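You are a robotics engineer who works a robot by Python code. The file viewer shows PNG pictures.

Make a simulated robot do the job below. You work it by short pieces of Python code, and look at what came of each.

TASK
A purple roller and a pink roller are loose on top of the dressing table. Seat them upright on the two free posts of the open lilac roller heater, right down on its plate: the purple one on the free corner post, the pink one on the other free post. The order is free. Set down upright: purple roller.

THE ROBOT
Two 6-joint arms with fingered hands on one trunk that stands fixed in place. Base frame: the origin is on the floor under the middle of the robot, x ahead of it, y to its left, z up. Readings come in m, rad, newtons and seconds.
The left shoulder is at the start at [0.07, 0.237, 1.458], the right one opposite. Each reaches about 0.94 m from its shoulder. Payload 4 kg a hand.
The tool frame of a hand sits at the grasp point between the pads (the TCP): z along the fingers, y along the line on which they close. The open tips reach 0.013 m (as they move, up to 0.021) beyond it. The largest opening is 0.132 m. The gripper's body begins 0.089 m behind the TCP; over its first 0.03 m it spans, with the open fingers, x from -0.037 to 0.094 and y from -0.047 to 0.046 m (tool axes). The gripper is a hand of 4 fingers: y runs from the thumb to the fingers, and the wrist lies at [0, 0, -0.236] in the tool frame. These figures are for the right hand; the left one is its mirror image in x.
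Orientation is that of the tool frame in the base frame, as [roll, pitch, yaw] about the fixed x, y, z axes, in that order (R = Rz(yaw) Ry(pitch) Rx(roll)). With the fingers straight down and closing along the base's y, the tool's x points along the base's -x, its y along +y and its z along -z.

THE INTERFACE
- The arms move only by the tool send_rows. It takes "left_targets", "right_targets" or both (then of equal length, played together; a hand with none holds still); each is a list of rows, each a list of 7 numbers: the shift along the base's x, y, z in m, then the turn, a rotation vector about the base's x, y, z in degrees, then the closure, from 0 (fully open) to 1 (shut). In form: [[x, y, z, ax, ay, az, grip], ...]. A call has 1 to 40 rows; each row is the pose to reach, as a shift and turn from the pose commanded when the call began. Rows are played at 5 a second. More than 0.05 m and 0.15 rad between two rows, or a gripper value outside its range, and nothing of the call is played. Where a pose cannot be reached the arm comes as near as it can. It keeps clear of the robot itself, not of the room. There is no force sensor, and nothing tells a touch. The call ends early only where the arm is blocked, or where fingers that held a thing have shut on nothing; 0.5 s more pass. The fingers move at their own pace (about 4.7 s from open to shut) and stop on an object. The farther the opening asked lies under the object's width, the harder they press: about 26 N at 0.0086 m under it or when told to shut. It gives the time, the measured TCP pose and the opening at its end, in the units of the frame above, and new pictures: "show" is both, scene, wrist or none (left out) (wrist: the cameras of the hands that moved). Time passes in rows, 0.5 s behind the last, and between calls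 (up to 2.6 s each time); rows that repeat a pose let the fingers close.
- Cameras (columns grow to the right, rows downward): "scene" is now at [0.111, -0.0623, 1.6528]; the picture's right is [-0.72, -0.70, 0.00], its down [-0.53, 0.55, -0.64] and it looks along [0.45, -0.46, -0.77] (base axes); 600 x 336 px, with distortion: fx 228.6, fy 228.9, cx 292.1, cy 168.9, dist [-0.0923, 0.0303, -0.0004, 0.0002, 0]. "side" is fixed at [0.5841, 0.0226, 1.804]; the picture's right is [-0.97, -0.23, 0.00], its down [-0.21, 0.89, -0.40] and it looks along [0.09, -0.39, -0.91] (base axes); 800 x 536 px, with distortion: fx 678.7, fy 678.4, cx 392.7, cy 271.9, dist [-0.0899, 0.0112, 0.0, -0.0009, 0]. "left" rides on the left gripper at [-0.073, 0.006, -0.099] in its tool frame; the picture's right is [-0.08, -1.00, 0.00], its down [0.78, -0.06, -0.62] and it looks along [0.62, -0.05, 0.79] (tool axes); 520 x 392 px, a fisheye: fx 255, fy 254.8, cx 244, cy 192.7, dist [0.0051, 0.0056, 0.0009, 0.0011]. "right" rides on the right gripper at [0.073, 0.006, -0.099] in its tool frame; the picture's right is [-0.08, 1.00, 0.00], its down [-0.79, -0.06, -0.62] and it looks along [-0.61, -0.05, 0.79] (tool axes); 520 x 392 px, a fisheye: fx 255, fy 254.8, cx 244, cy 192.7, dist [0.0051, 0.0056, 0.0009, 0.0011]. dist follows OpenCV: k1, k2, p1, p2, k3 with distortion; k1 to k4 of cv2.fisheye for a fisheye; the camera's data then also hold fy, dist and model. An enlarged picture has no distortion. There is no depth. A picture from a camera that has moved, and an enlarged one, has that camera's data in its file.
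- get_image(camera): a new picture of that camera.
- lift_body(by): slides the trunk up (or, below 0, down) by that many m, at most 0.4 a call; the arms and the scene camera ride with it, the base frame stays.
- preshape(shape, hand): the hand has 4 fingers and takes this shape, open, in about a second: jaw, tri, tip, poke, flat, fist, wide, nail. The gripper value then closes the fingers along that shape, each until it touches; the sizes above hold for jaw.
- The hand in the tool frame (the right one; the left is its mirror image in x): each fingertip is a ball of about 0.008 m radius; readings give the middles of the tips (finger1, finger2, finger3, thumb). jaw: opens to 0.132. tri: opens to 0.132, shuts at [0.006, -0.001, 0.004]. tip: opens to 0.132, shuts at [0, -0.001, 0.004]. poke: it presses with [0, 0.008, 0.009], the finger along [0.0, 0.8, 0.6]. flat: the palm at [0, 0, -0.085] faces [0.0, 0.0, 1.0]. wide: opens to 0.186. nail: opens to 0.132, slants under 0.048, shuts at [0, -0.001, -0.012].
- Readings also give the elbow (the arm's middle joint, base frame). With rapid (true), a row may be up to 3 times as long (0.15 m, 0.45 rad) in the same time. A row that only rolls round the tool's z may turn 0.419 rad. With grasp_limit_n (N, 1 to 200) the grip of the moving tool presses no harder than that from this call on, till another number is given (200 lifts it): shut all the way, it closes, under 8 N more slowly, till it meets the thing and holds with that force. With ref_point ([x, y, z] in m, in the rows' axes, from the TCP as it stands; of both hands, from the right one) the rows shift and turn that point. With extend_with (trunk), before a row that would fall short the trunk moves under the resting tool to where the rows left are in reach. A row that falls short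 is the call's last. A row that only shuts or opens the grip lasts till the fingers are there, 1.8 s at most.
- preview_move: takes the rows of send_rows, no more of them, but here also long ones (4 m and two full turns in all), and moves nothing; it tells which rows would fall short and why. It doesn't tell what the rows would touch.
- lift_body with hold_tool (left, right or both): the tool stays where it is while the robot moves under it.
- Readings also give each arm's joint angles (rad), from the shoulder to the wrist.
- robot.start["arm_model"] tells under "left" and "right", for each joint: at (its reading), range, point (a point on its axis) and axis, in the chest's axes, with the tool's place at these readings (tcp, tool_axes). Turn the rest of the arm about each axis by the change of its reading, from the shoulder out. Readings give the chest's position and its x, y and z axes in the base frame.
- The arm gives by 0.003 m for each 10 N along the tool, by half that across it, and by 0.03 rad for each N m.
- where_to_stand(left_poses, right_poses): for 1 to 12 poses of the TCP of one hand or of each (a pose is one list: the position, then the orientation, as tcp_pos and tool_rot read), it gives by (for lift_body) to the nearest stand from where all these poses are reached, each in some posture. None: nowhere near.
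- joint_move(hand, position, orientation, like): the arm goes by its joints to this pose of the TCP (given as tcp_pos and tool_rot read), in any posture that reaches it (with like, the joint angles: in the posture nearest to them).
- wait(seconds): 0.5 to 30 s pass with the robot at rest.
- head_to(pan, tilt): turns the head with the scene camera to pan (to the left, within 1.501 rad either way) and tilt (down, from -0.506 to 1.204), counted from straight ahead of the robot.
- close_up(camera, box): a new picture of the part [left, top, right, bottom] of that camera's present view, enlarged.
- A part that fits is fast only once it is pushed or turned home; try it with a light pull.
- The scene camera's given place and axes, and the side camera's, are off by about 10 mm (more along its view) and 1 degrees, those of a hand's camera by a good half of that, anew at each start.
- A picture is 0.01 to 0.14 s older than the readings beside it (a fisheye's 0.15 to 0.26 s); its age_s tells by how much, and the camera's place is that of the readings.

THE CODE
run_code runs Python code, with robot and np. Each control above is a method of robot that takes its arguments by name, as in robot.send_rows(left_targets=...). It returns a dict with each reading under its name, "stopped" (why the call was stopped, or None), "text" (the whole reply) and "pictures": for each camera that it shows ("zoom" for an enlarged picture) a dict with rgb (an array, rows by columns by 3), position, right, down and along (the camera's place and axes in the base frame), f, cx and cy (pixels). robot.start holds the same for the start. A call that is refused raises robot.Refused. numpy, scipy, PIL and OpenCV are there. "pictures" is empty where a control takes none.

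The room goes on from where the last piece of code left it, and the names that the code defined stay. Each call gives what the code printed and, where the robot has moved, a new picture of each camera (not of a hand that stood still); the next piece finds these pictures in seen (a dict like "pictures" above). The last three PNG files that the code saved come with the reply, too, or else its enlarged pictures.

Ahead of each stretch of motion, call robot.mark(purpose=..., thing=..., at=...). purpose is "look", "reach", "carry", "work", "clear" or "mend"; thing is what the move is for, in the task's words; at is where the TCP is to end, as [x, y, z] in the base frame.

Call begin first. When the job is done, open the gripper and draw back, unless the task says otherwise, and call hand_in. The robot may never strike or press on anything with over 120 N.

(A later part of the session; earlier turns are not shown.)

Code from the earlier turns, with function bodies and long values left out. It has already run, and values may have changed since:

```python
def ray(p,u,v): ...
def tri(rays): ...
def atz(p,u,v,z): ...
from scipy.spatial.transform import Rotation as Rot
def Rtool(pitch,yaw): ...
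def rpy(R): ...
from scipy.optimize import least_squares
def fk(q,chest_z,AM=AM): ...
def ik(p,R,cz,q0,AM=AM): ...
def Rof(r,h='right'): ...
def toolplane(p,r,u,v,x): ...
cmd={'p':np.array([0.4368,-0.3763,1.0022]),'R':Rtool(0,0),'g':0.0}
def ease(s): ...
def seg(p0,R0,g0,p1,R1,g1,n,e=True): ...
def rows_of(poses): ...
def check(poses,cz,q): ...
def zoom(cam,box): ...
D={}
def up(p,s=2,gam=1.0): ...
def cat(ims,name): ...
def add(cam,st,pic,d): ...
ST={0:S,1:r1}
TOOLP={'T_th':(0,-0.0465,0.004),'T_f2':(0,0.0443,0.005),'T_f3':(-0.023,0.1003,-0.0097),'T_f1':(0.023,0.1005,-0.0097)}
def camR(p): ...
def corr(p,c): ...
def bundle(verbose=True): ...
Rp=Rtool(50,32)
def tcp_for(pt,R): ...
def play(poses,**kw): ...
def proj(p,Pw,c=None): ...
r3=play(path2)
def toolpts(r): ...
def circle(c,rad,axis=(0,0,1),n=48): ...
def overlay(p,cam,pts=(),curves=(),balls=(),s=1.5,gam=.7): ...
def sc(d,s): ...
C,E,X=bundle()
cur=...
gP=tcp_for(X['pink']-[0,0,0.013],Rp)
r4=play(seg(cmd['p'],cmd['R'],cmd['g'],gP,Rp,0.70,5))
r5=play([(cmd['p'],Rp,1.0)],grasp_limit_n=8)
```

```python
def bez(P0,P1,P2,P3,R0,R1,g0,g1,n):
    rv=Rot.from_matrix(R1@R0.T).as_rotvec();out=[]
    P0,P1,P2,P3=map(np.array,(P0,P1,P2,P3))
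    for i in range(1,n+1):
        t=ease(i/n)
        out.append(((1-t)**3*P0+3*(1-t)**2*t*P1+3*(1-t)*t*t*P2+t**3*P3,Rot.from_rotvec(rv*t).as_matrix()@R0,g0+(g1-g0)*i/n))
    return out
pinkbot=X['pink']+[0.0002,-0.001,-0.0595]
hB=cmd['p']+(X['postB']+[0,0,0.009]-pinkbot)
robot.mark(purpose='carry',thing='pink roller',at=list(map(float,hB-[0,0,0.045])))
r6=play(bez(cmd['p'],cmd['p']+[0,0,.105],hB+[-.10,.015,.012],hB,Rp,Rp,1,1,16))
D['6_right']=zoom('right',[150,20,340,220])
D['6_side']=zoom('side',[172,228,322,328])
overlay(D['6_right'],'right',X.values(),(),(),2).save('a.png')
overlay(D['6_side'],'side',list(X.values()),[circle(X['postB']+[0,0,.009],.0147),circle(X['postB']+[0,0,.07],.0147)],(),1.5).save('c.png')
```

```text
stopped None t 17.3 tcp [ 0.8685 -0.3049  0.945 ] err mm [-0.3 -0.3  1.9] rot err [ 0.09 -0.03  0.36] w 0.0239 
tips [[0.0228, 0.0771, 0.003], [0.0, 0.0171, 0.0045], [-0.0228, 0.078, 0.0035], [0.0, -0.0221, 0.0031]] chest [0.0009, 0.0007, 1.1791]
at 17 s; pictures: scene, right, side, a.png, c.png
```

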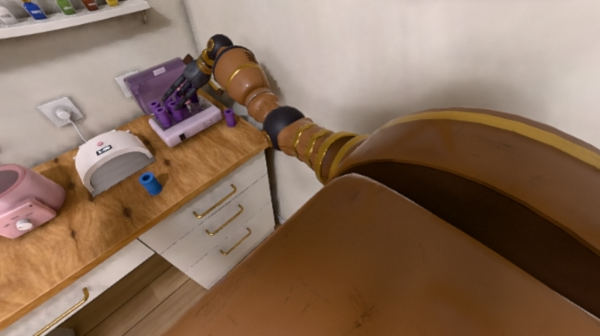

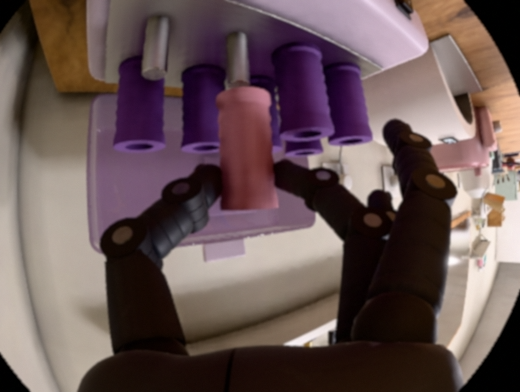

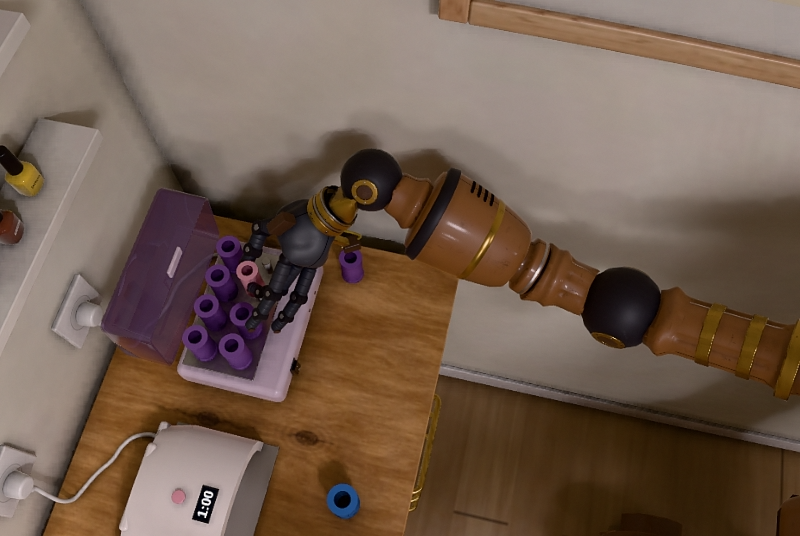

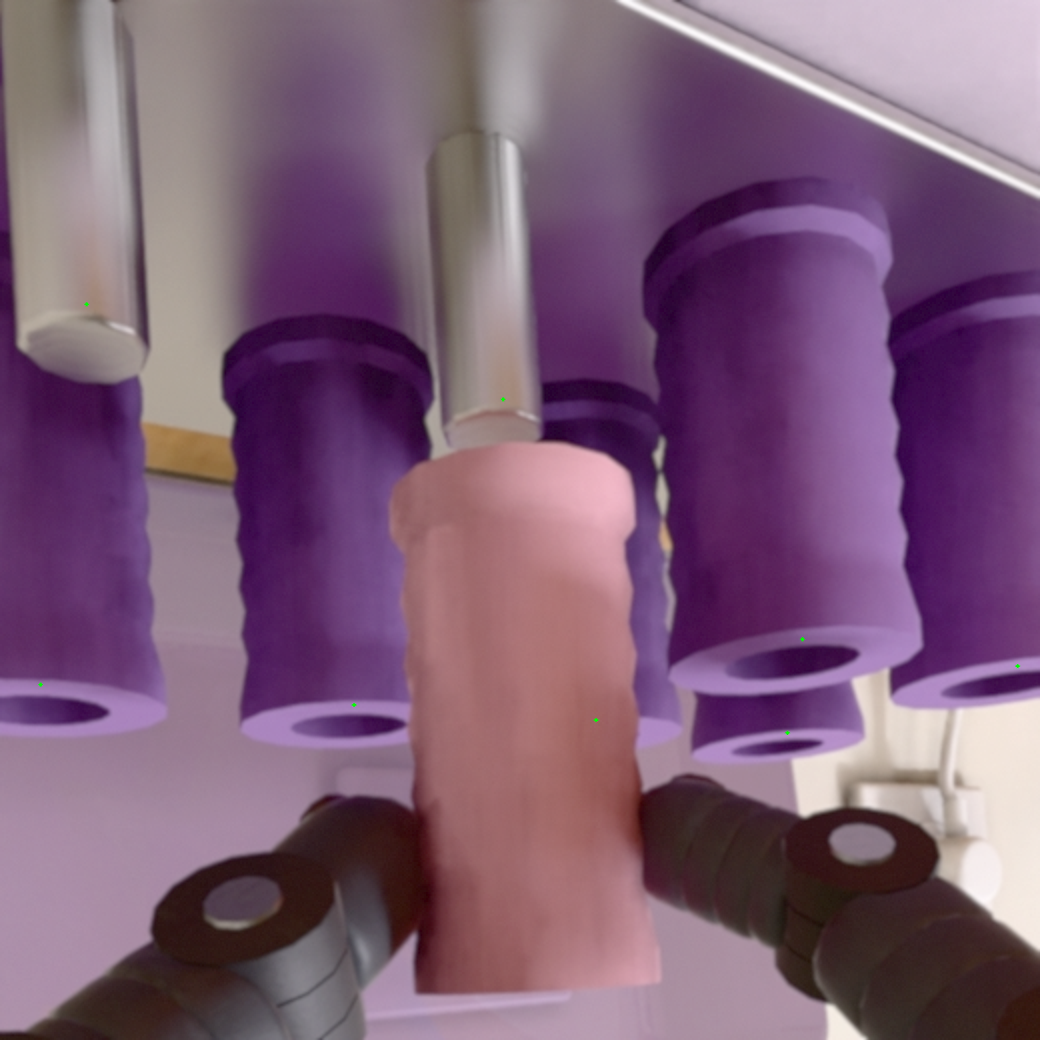

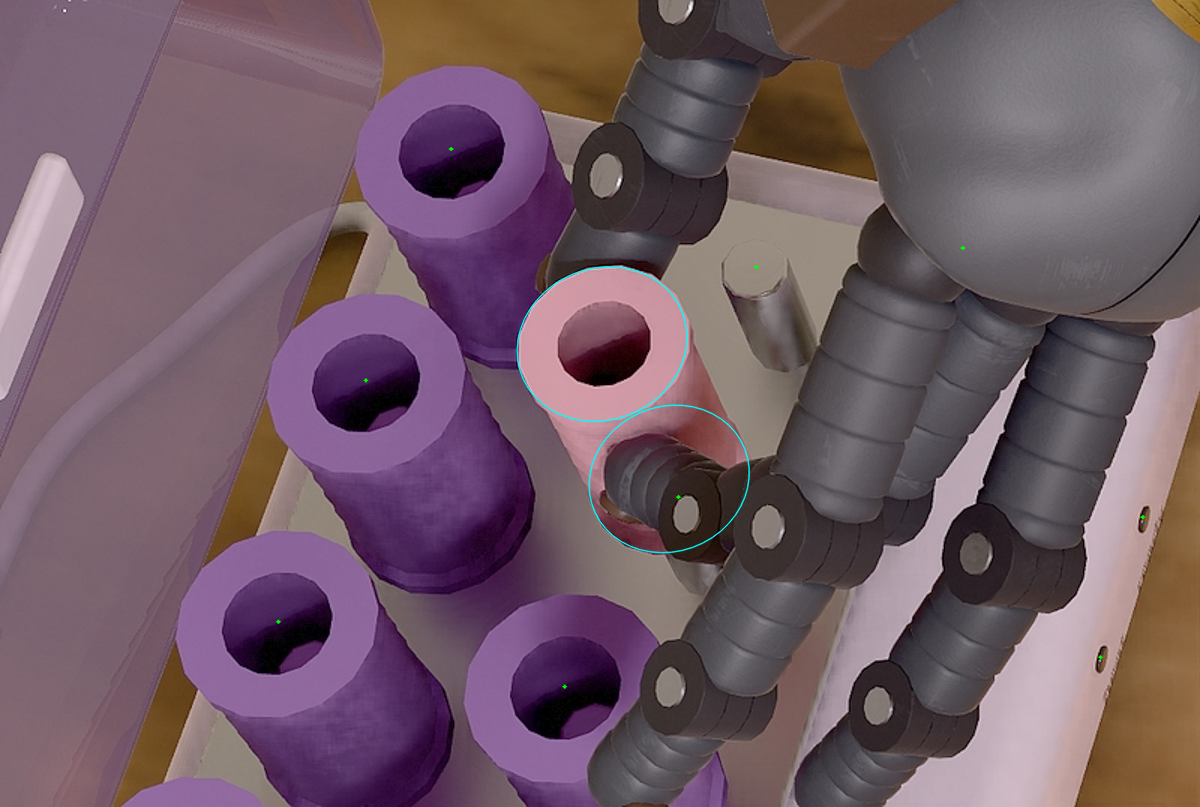

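```python
def pnp(p,d):
    def f(c):
        out=[]
        for k,uv in d.items(): out+=list((proj(p,X[k],c)[0]-uv)/0.8)
        return np.r_[out,(c-C['right'])[:3]/0.003,(c-C['right'])[3:]/0.006]
    s=least_squares(f,C['right'].copy(),x_scale=.01);print('pnp',s.x,s.fun.round(1));return s.x
def rayc(p,c,u,v):
    o,R=corr(p,c);return o,R@camR(p).T@ray(p,u,v)[1]
c6=pnp(D['6_right'],sc(dict(postA=(83,348),postB=(493,431),b1=(42,710),b2=(349,725),f3=(794,661),b4=(779,748),f4=(1010,683)),2))
top,e=tri([rayc(D['6_right'],c6,*sc({0:(538.5,987)},2)[0]),rayc(D['6_side'],C['side'],*sc({0:(604,343.5)},1.5)[0])])
hdir=np.array([np.cos(np.radians(32)),np.sin(np.radians(32)),0]);ydir=Rp[:,1]
print('top',top,e,'rel',top-X['postB'],(top-X['postB'])@hdir,(top-X['postB'])@ydir)
o,d=rayc(D['6_right'],c6,*sc({0:(512.5,497)},2)[0]);b=o+d*((top-o)@hdir)/(d@hdir)
print('bot',b,(b-X['postB'])@ydir,b[2]-X['postB'][2])
D['6_right2']=zoom('right',[160,65,330,215])
def edges(p,row):
    a=p['rgb'][row-1:row+2].astype(float).mean(0);return a
Cs=dict(C);C['tmp']=c6
overlay(D['6_right'],'tmp',X.values(),[circle(top,.0147),circle(top-[0,0,.061],.0147),circle(X['postB'],.006),circle([*X['postB'][:2],.8482],.006),circle([*X['f3'][:2],.8482],.0176),circle(X['f3'],.0176)],(),2).save('a.png')
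cat([up(D['4_right'],1),up(D['5_right'],1),up(D['6_right2'],1)],'b.png')
```

```text
pnp [-0.0022 -0.0019 -0.0084  0.001  -0.0044  0.0055] [-0.  -0.6  0.8 -0.1 -0.9  0.3  1.   0.5 -0.8  0.3  1.7 -0.8 -1.4  0.4
  0.4 -1.  -0.6 -0.  -0.5  0.9]
top [ 0.8718 -0.3043  0.9546] [np.float64(0.0004), np.float64(0.0004)] rel [-0.0007  0.0004  0.0699] -0.00037501218535827564 0.0006733721854373738
bot [ 0.8712 -0.3034  0.8934] 0.0017503456454347071 0.008727132302291718
at 17 s; pictures: a.png, b.png
```

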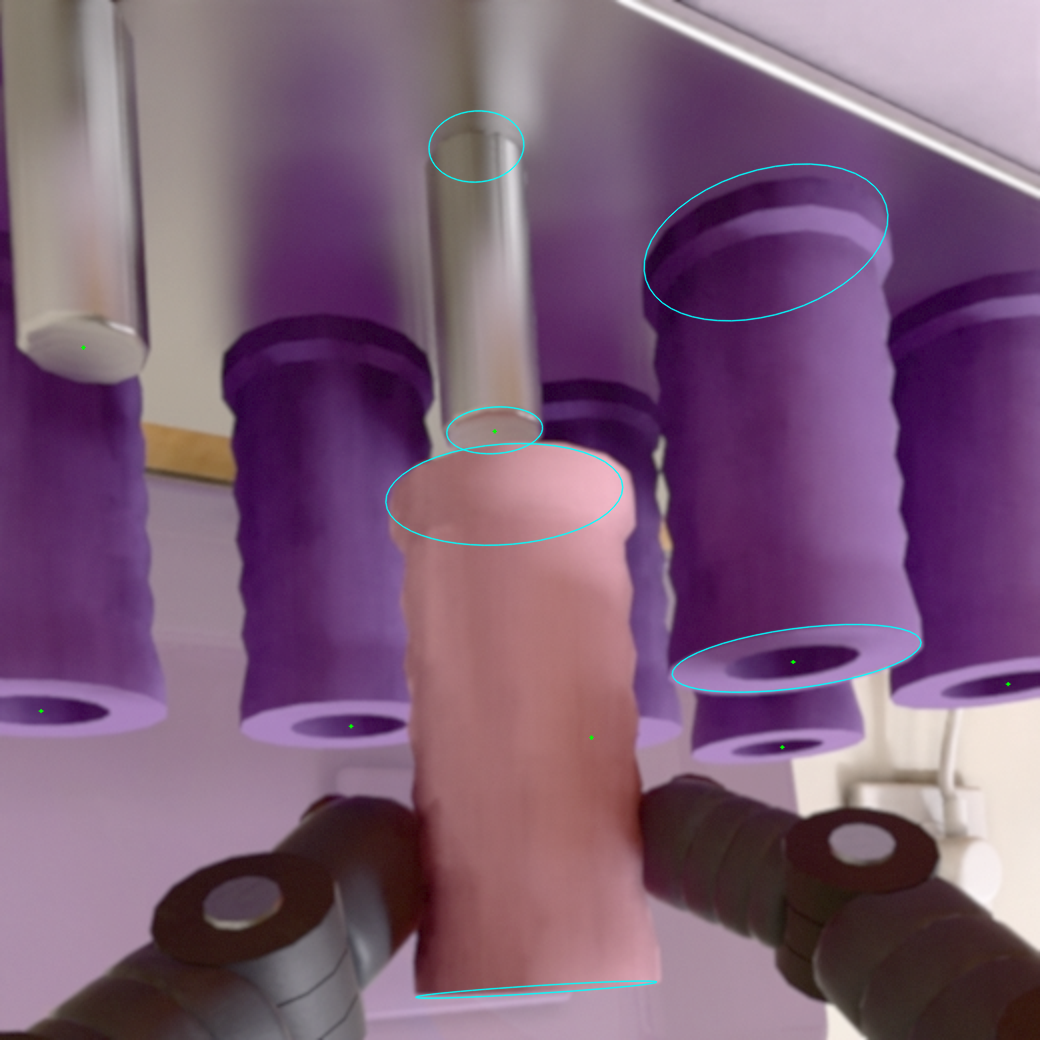

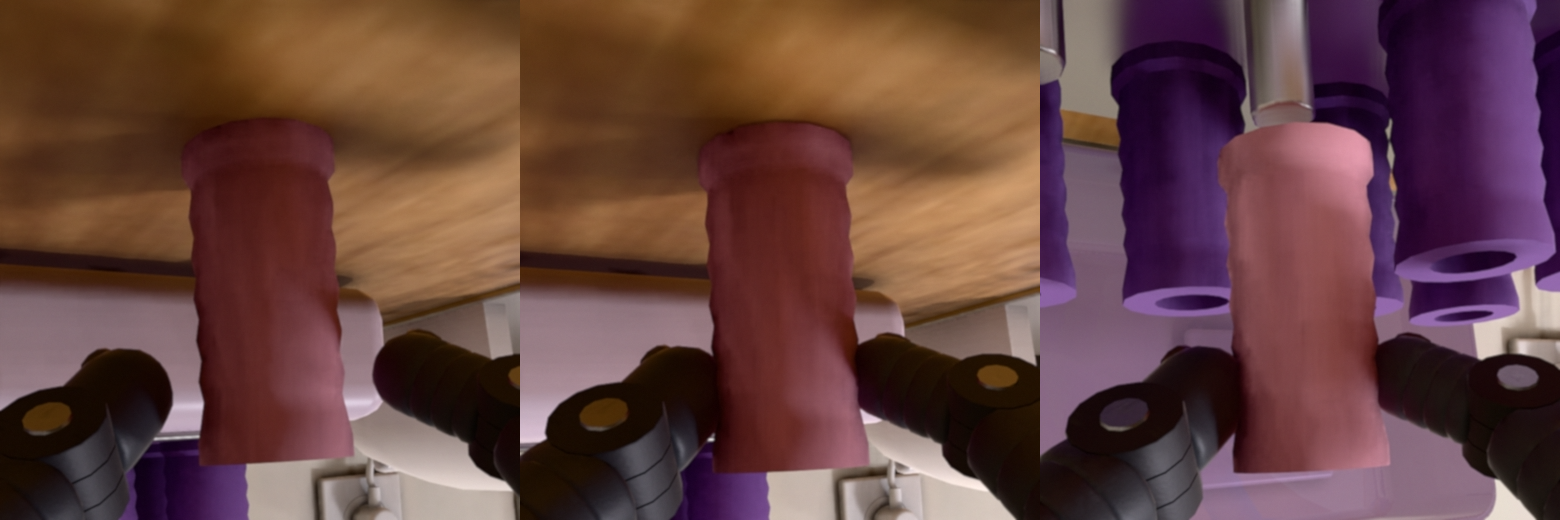

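```python
t=cmd['p']-0.0016*ydir+0.0004*hdir+[0,0,-0.0065]
r7=play(seg(cmd['p'],Rp,1,t,Rp,1,3))
D['7_right']=zoom('right',[150,20,340,220])
D['7_side']=zoom('side',[172,228,322,328])
up(D['7_right'],2,.7).save('a.png')
overlay(D['7_side'],'side',list(X.values()),[circle(X['postB']+[0,0,.0635],.0147),circle(X['postB']+[0,0,.0635],.0079)],(),1.5).save('c.png')
```

```text
stopped None t 18.7 tcp [ 0.8696 -0.3052  0.9362] err mm [-0.4  0.6 -0.4] rot err [ 0.09 -0.03  0.3 ] w 0.0235 
tips [[0.0228, 0.0771, 0.003], [-0.0002, 0.0181, 0.0054], [-0.0228, 0.078, 0.0035], [0.0, -0.0221, 0.0031]] chest [0.0009, 0.0007, 1.1791]
at 19 s; pictures: scene, right, side, a.png, c.png
```

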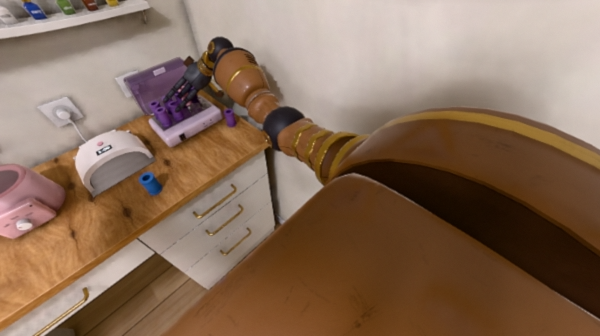

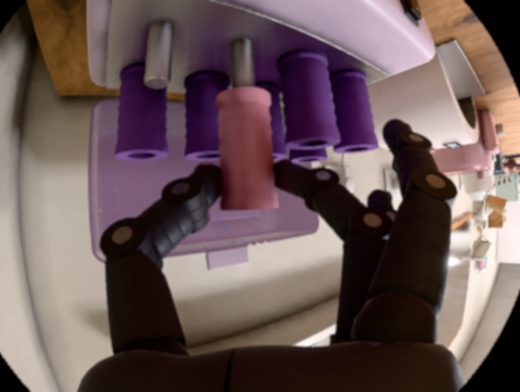

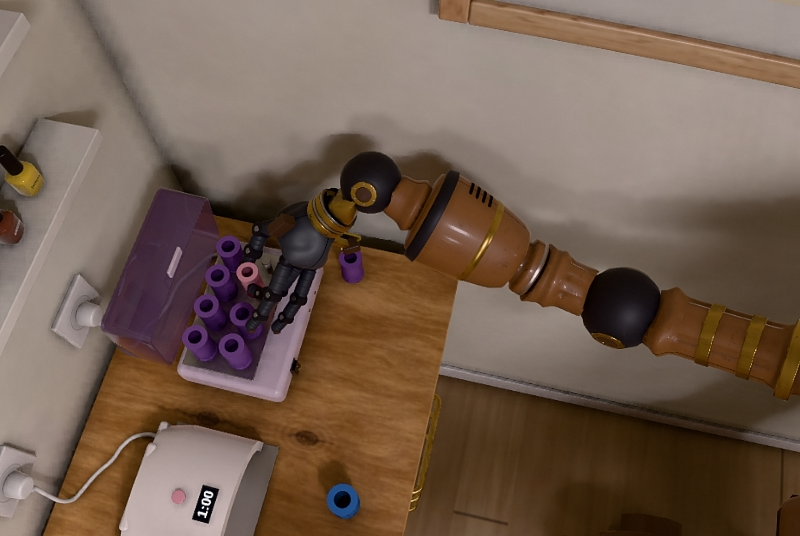

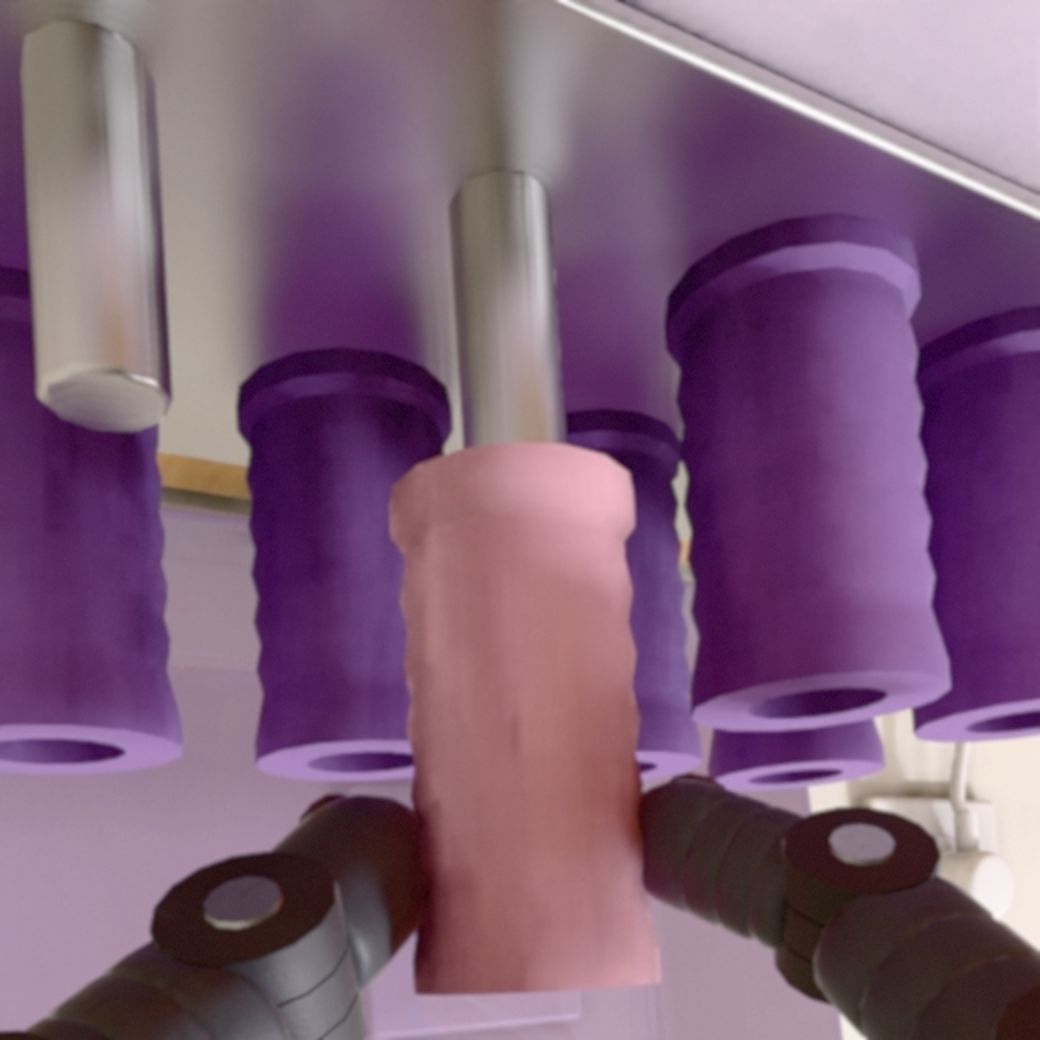

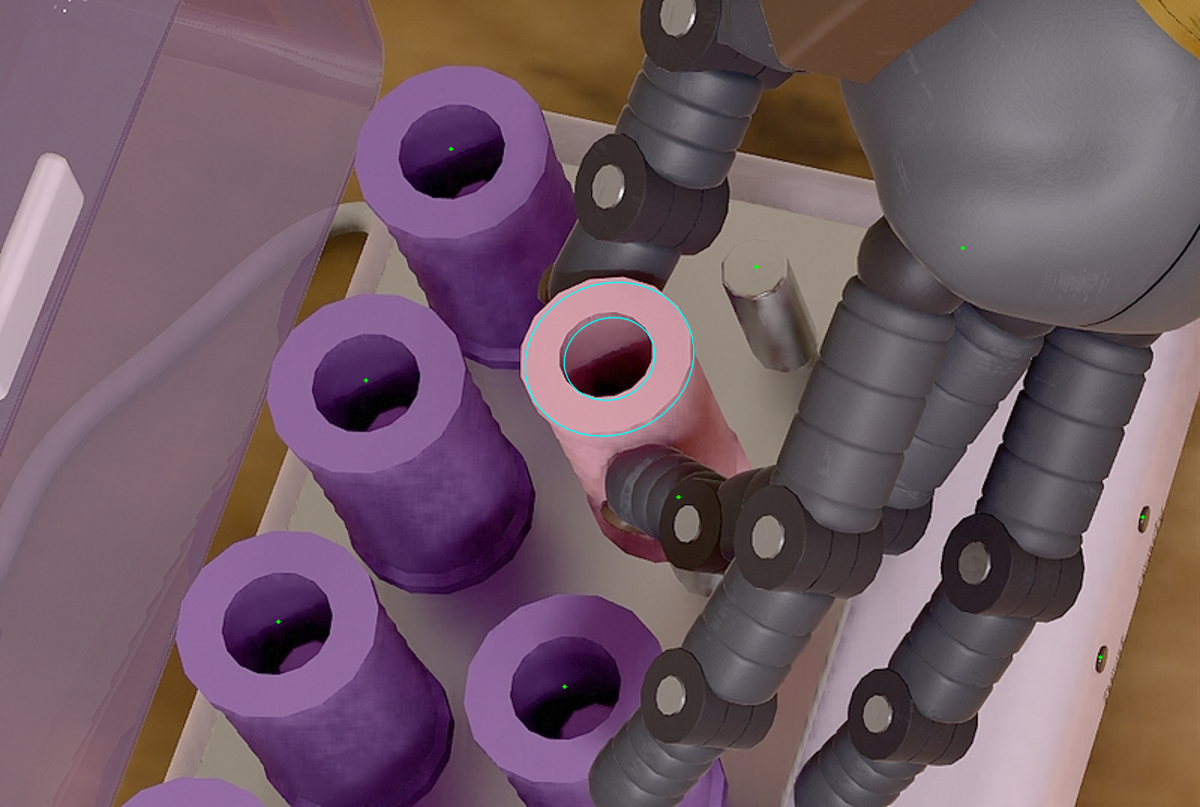

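```python
t=cmd['p']+0.0008*ydir+[0,0,-0.012]
r8=play([(cmd['p']+0.0007*ydir+[0,0,-0.0015],Rp,1),(t+[0,0,.008],Rp,1),(t+[0,0,.004],Rp,1),(t,Rp,1)])
D['8_right']=zoom('right',[150,20,340,220])
D['8_side']=zoom('side',[172,228,322,328])
up(D['8_right'],2,.7).save('a.png')
overlay(D['8_side'],'side',list(X.values()),[circle(X['postB']+[0,0,.051],.0147),circle(X['postB']+[0,0,.051],.0079)],(),1.5).save('c.png')
```

```text
stopped None t 19.8 tcp [ 0.8692 -0.3052  0.9254] err mm [-0.3 -0.1  0.8] rot err [ 0.09 -0.03  0.3 ] w 0.0232 
tips [[0.0228, 0.0771, 0.003], [-0.0002, 0.0181, 0.0054], [-0.0228, 0.078, 0.0035], [0.0, -0.0221, 0.0031]] chest [0.0009, 0.0007, 1.1791]
at 20 s; pictures: scene, right, side, a.png, c.png
```

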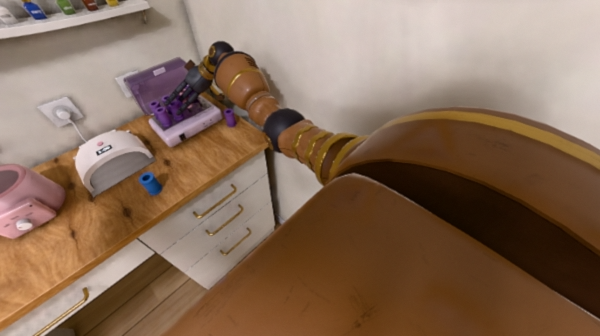

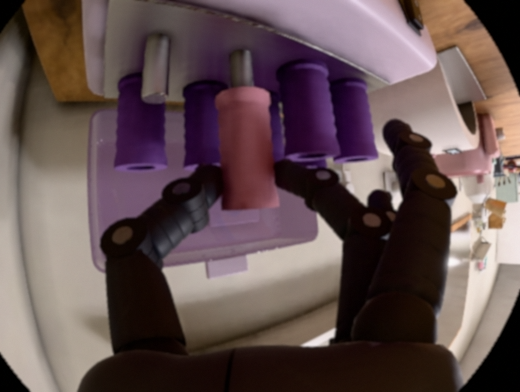

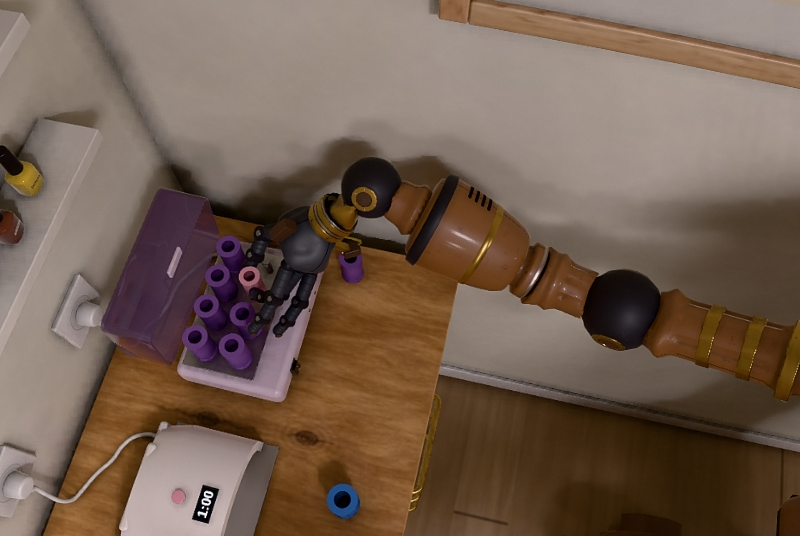

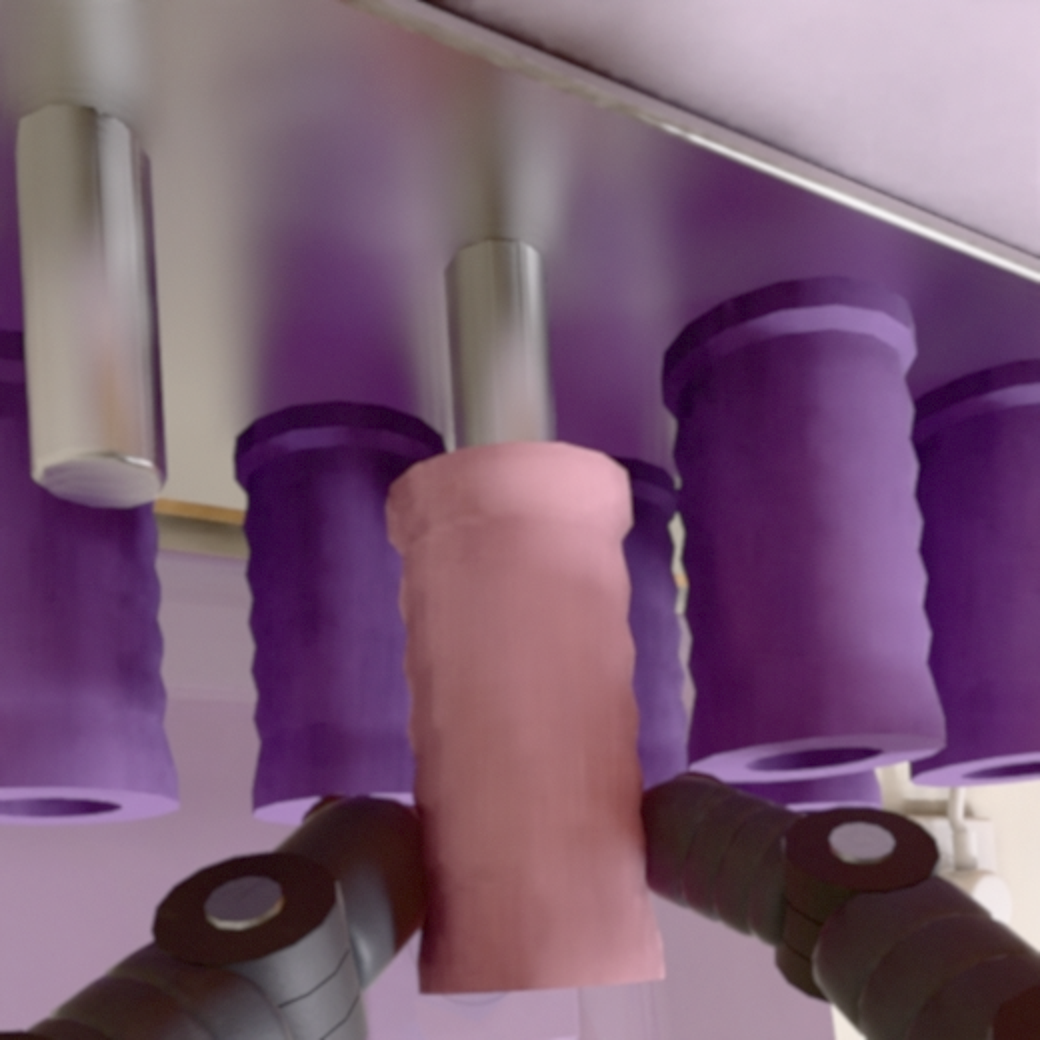

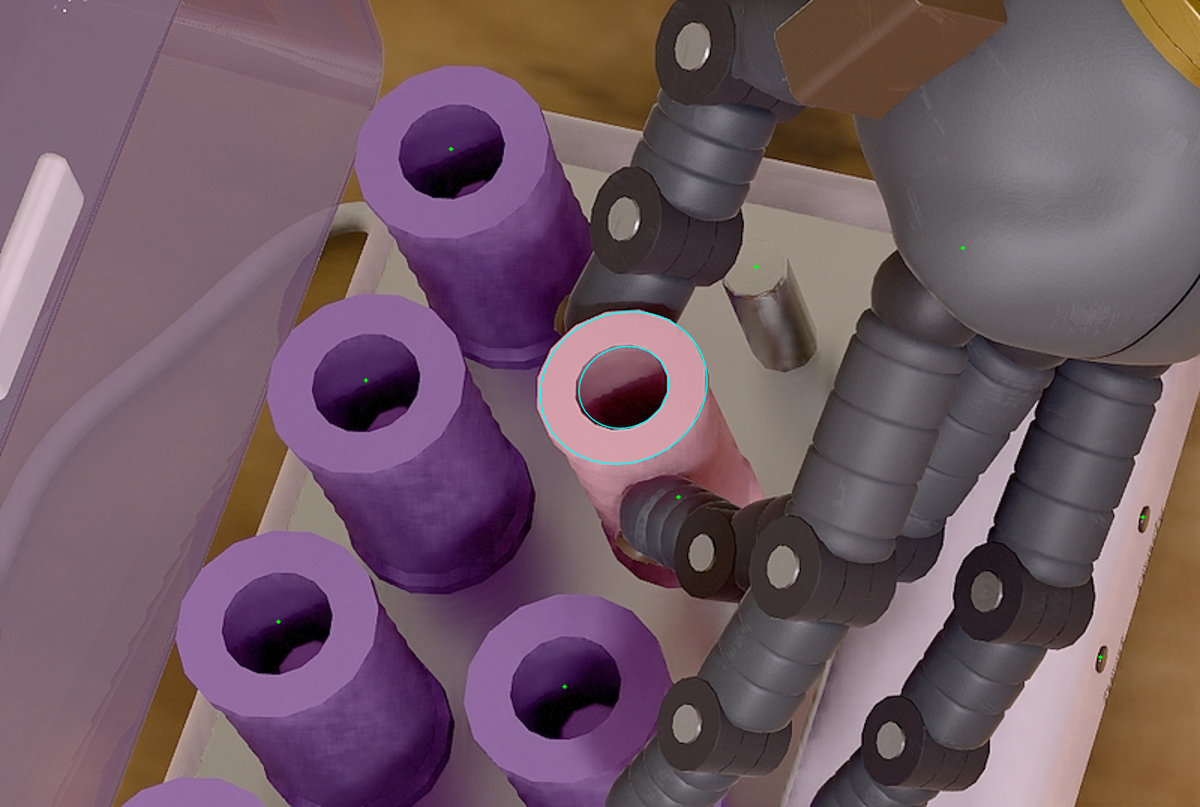

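```python
t=cmd['p']-0.0003*ydir+[0,0,-0.0262]
r9=play(seg(cmd['p'],Rp,1,t,Rp,1,7))
D['9_right']=zoom('right',[150,20,340,220])
D['9_side']=zoom('side',[172,238,322,338])
up(D['9_right'],2,.7).save('a.png')
overlay(D['9_side'],'side',list(X.values()),[circle([*X['postB'][:2],.91],.0147),circle([*X['postB'][:2],.91],.0079)],(),1.5).save('c.png')
```

```text
stopped None t 21.5 tcp [ 0.8698 -0.3062  0.9003] err mm [ 0.1 -0.8  1.9] rot err [ 0.09 -0.03  0.3 ] w 0.0232 
tips [[0.0228, 0.0771, 0.003], [-0.0002, 0.0181, 0.0054], [-0.0228, 0.078, 0.0035], [0.0, -0.0221, 0.0031]] chest [0.0009, 0.0007, 1.1791]
at 21 s; pictures: scene, right, side, a.png, c.png
```

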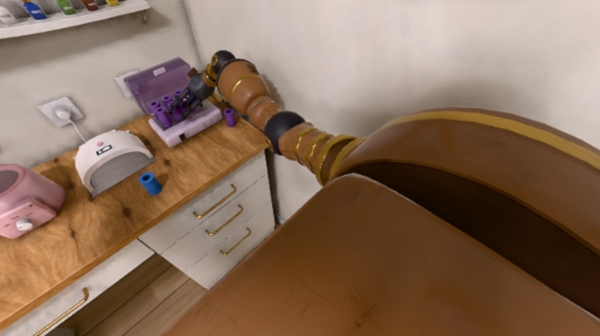

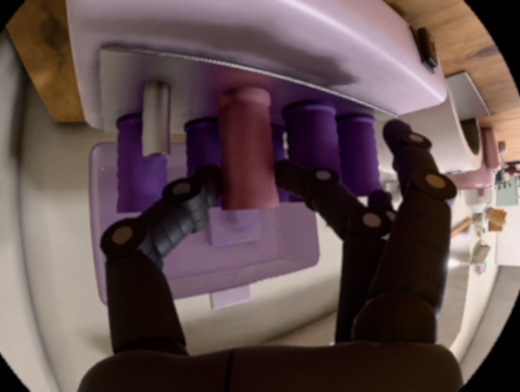

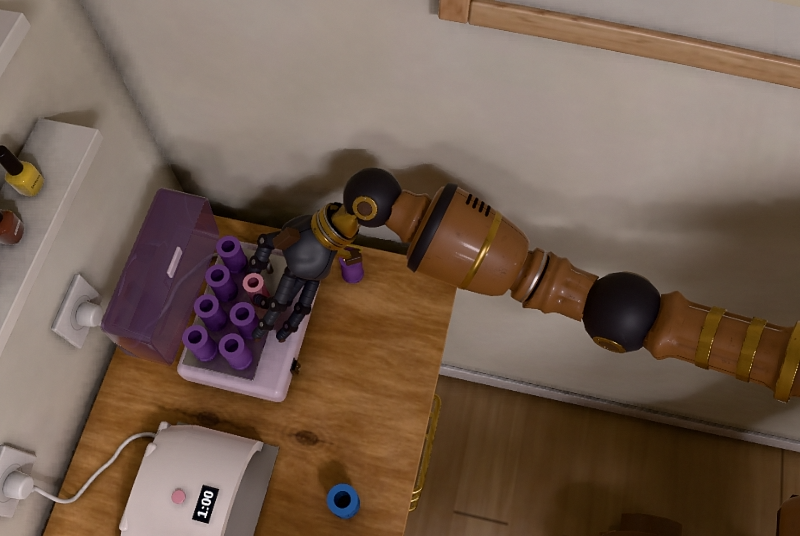

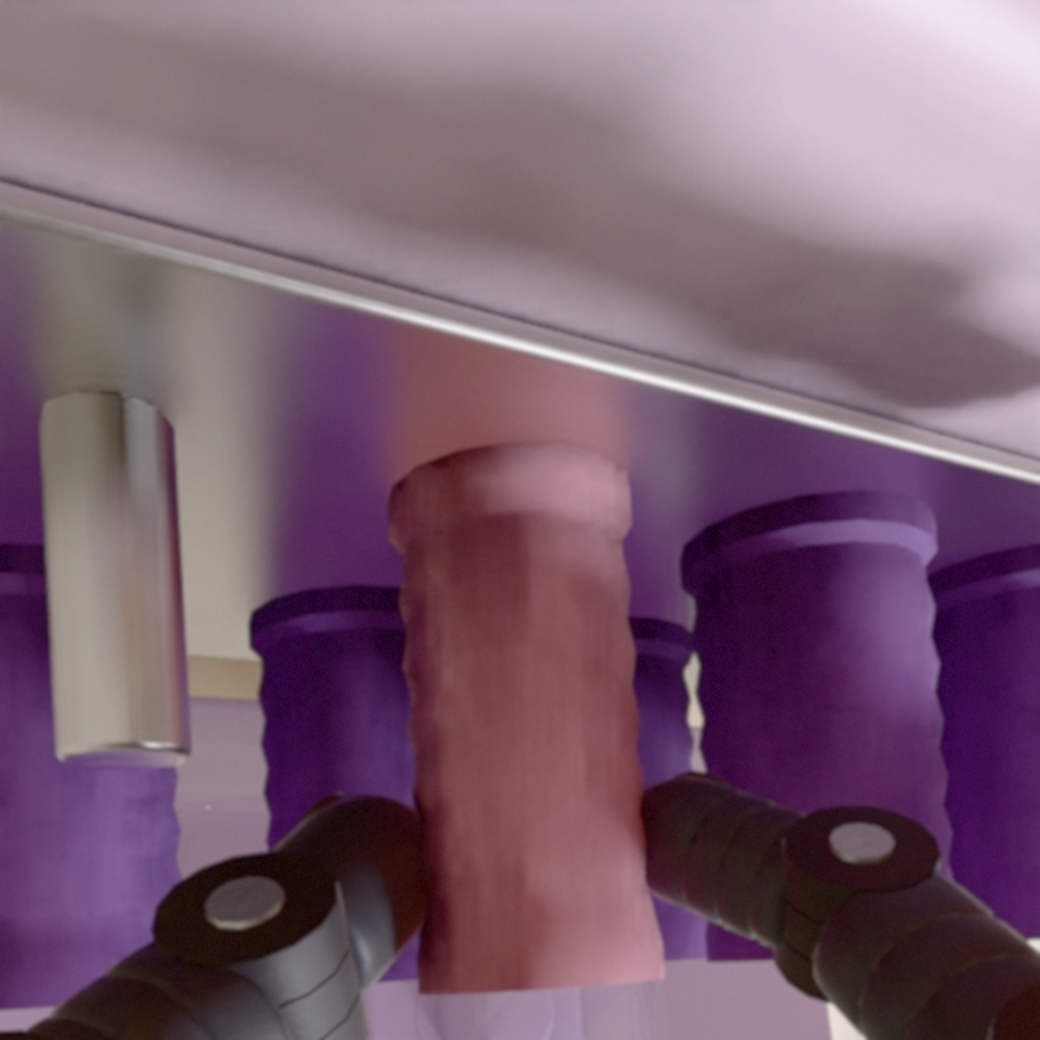

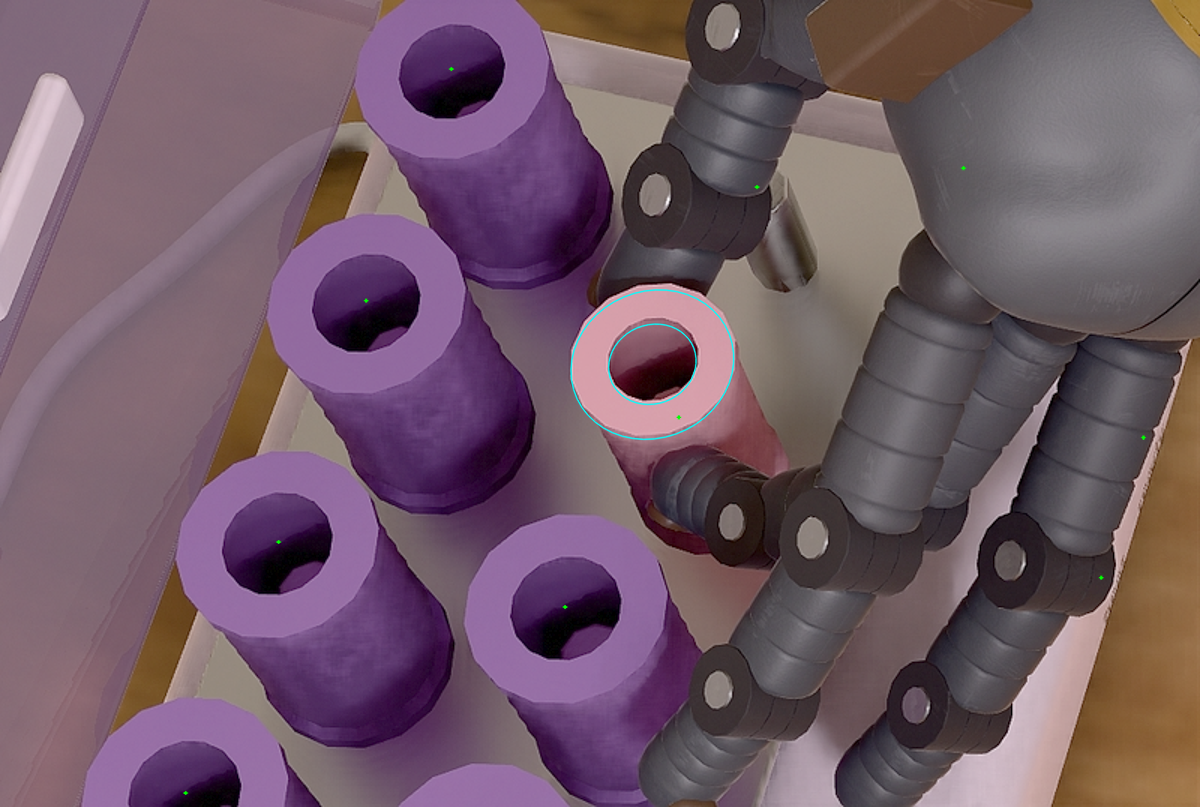

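```python
t=cmd['p']-Rp[:,2]*0.036+[0,0,0.004]
robot.mark(purpose='clear',thing='pink roller',at=list(map(float,t)))
r10=play([(cmd['p'],Rp,0.73)]*2+seg(cmd['p'],Rp,.73,t,Rp,.73,5))
D['10_right']=zoom('right',[150,20,340,220])
D['10_side']=zoom('side',[172,238,322,338])
up(D['10_right'],1.5,.7).save('a.png')
overlay(D['10_side'],'side',list(X.values()),[circle([*X['postB'][:2],.91],.0147),circle([*X['postB'][:2],.91],.0079)],(),1.5).save('c.png')
```

```text
stopped None t 24.2 tcp [ 0.8453 -0.3202  0.9263] err mm [-1.  -0.2  0.8] rot err [-0.04  0.02  0.21] w 0.0359 
tips [[0.0237, 0.102, -0.0117], [-0.0004, 0.0261, 0.0057], [-0.023, 0.1022, -0.0118], [0.0001, -0.0274, 0.003]] chest [0.001, 0.0008, 1.1791]
at 24 s; pictures: scene, right, side, a.png, c.png
```

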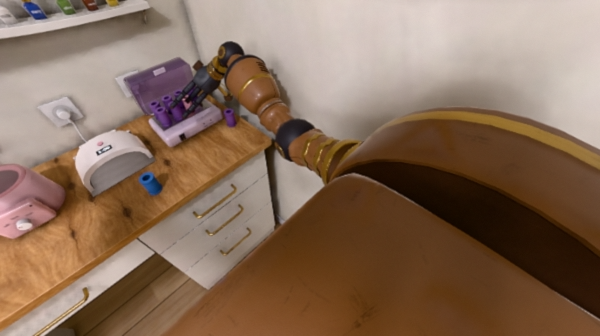

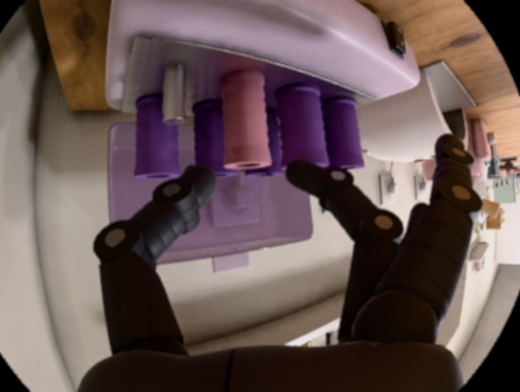

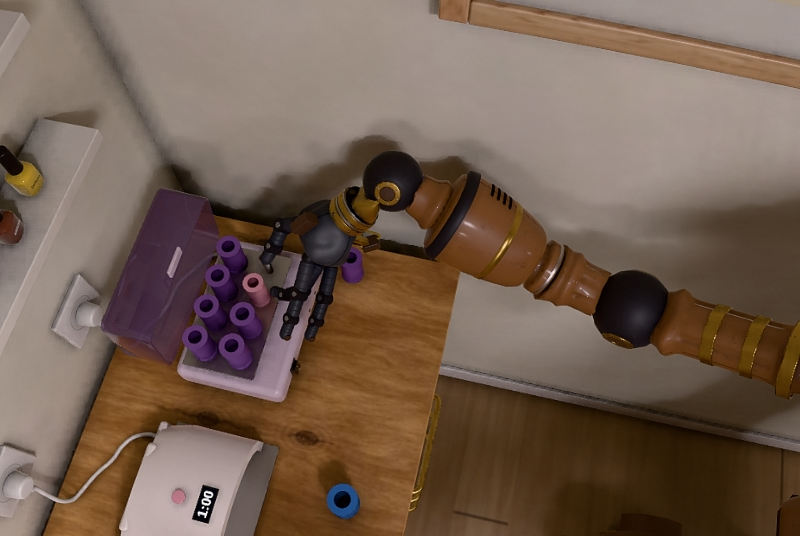

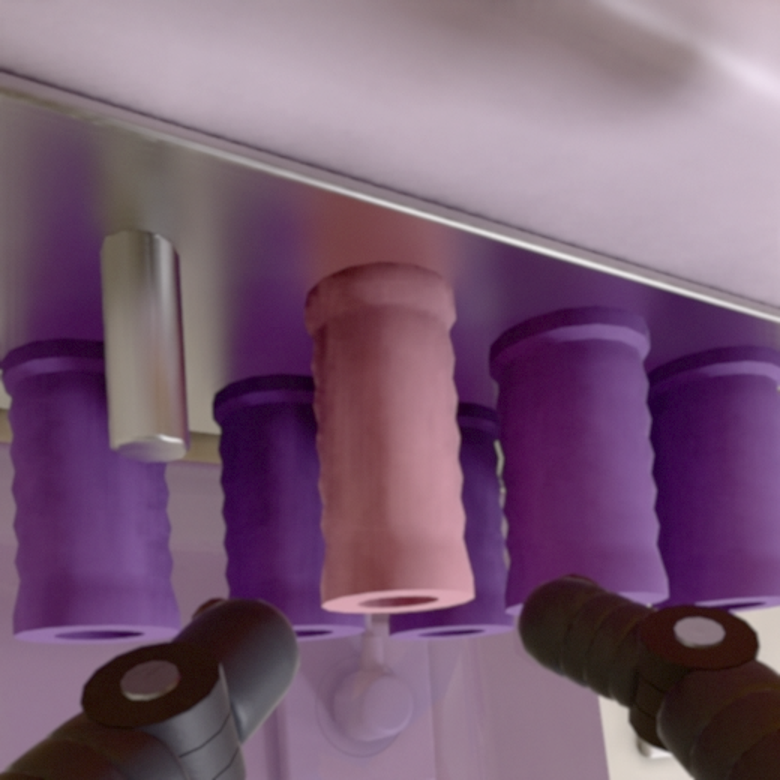

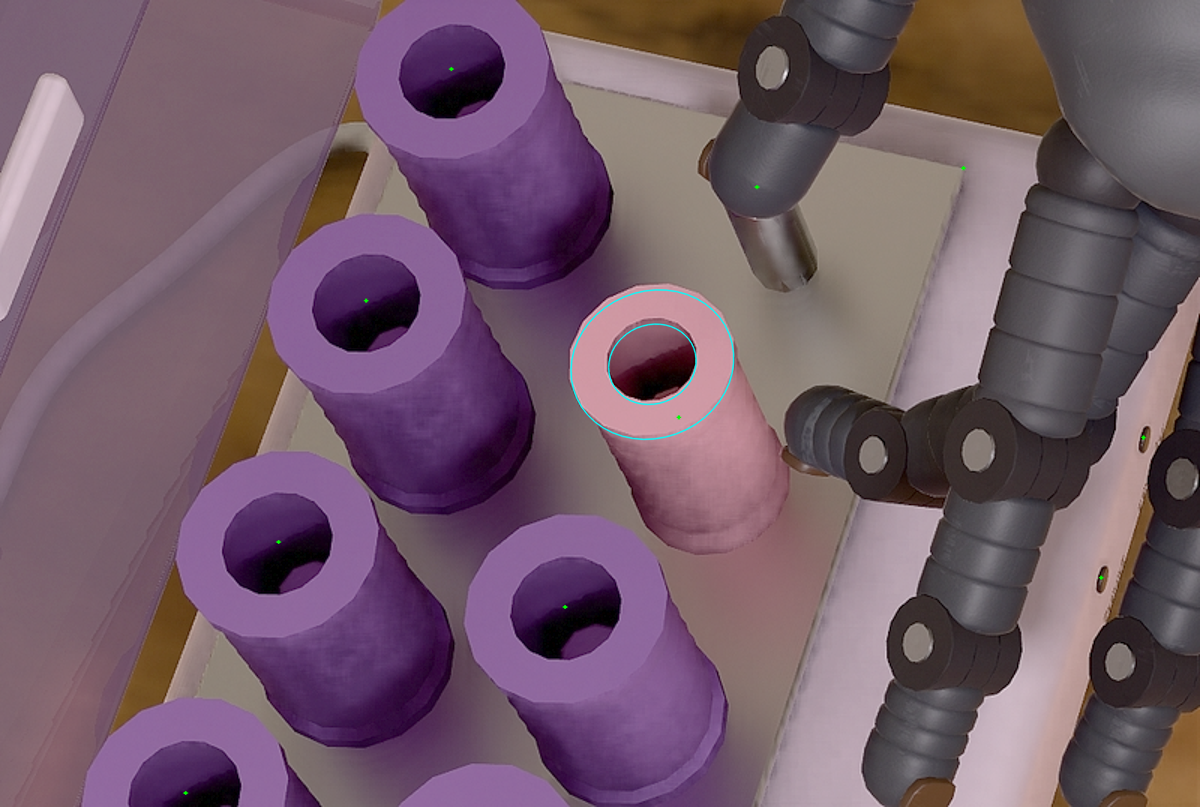

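```python
D['10_pur']=zoom('side',[285,220,419,310])
overlay(D['10_pur'],'side',list(X.values()),cur,(),1.3).save('c.png')
Ru=Rtool(50,-5)
gU=tcp_for(X['purple']+[0.0008,0,-0.012],Ru)
pathU=bez(cmd['p'],cmd['p']+[-0.09,-0.04,0.025],gU-Ru[:,2]*0.11,gU,cmd['R'],Ru,.73,.60,14)
# finish the turn and the opening before the last part of the approach
rv=Rot.from_matrix(Ru@cmd['R'].T).as_rotvec()
pathU=[(p,Rot.from_rotvec(rv*ease(min(1,(i+1)/10))).as_matrix()@cmd['R'],.73-.13*min(1,(i+1)/6)) for i,(p,R,g) in enumerate(pathU)]
def handballs(g):
    w=0.066*(1-g)
    return [((0,w+.008,.005),.008),((0,-w-.01,.004),.009),((0,w+.024,-.01),.011),((0,-w-.022,-.011),.011),((0,.055,-.045),.012),((0,-.055,-.045),.012),((.023,.1,-.01),.009),((-.023,.1,-.01),.009),((.075,.006,-.1),.025)]
def dcyl(p,top,rad,h=.06):
    dr=np.linalg.norm(p[:2]-top[:2])-rad;dz=p[2]-top[2]
    return max(dr,dz) if min(dr,dz)<0 else np.hypot(dr,dz)
q=np.array(r10['right_joint angles'])
for p,R,g in pathU:
    q,e=ik(p,R,1.179,q);pts=fk(q,1.179)[2];B=[(p+R@np.array(b),rr) for b,rr in handballs(g)]
    fa=pts[5]+(pts[4]-pts[5])/np.linalg.norm(pts[4]-pts[5])*.085
    print(p.round(3),'purple',round(min(dcyl(b,X['purple'],.0176)-rr for b,rr in B),4),'ymin hand',round(min(b[1]-rr for b,rr in B),3),'forearm',round(fa[1]-.062,3),'wrist',round(pts[5][1]-.04,3),'elbow',round(pts[3][1]-.05,3))
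```

```text
[ 0.842 -0.322  0.927] purple 0.0524 ymin hand -0.406 forearm -0.462 wrist -0.455 elbow -0.396
[ 0.831 -0.327  0.929] purple 0.0576 ymin hand -0.405 forearm -0.461 wrist -0.452 elbow -0.401
[ 0.815 -0.334  0.932] purple 0.0676 ymin hand -0.41 forearm -0.459 wrist -0.447 elbow -0.407
[ 0.794 -0.343  0.934] purple 0.0758 ymin hand -0.418 forearm -0.457 wrist -0.441 elbow -0.414
[ 0.773 -0.352  0.933] purple 0.0659 ymin hand -0.426 forearm -0.454 wrist -0.434 elbow -0.422
[ 0.752 -0.362  0.93 ] purple 0.0611 ymin hand -0.433 forearm -0.45 wrist -0.427 elbow -0.428
[ 0.735 -0.371  0.923] purple 0.054 ymin hand -0.44 forearm -0.446 wrist -0.421 elbow -0.432
[ 0.723 -0.379  0.912] purple 0.0463 ymin hand -0.446 forearm -0.443 wrist -0.416 elbow -0.433
[ 0.719 -0.386  0.899] purple 0.0381 ymin hand -0.451 forearm -0.44 wrist -0.414 elbow -0.431
[ 0.722 -0.391  0.885] purple 0.0278 ymin hand -0.455 forearm -0.441 wrist -0.415 elbow -0.429
[ 0.73  -0.395  0.871] purple 0.0169 ymin hand -0.458 forearm -0.443 wrist -0.419 elbow -0.425
[ 0.741 -0.397  0.859] purple 0.0104 ymin hand -0.46 forearm -0.443 wrist -0.421 elbow -0.42
[ 0.75  -0.398  0.851] purple 0.0088 ymin hand -0.462 forearm -0.443 wrist -0.422 elbow -0.415
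[ 0.753 -0.398  0.848] purple 0.0087 ymin hand -0.462 forearm -0.442 wrist -0.422 elbow -0.413
at 24 s; pictures: c.png
```

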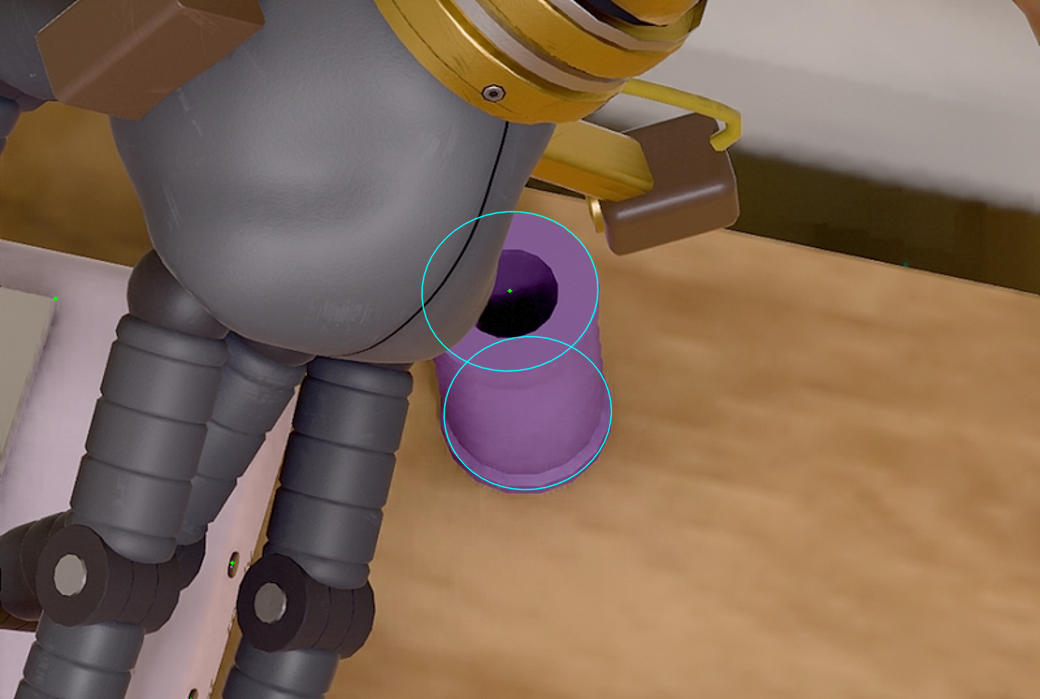

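```python
robot.mark(purpose='reach',thing='purple roller',at=list(map(float,gU)))
r11=play(pathU)
D['11_right']=zoom('right',[160,65,330,215])
D['11_side']=zoom('side',[285,220,419,310])
overlay(D['11_right'],'right',X.values(),cur[2:],toolpts(r11),1.5).save('a.png')
overlay(D['11_side'],'side',list(X.values())+[X['purple']-[0,0,.012]],cur[2:]+[np.array(toolpts(r11))[[1,3]]],toolpts(r11),1.5).save('c.png')
```

```text
stopped None t 27.4 tcp [ 0.7521 -0.3978  0.849 ] err mm [-1.2  0.3  1.1] rot err [-0.11 -0.18 -0.19] w 0.0518 
tips [[0.0237, 0.102, -0.0117], [0.0003, 0.0345, 0.0066], [-0.023, 0.1022, -0.0118], [-0.0005, -0.0368, 0.0034]] chest [0.0007, 0.0007, 1.1791]
at 27 s; pictures: scene, right, side, a.png, c.png
```

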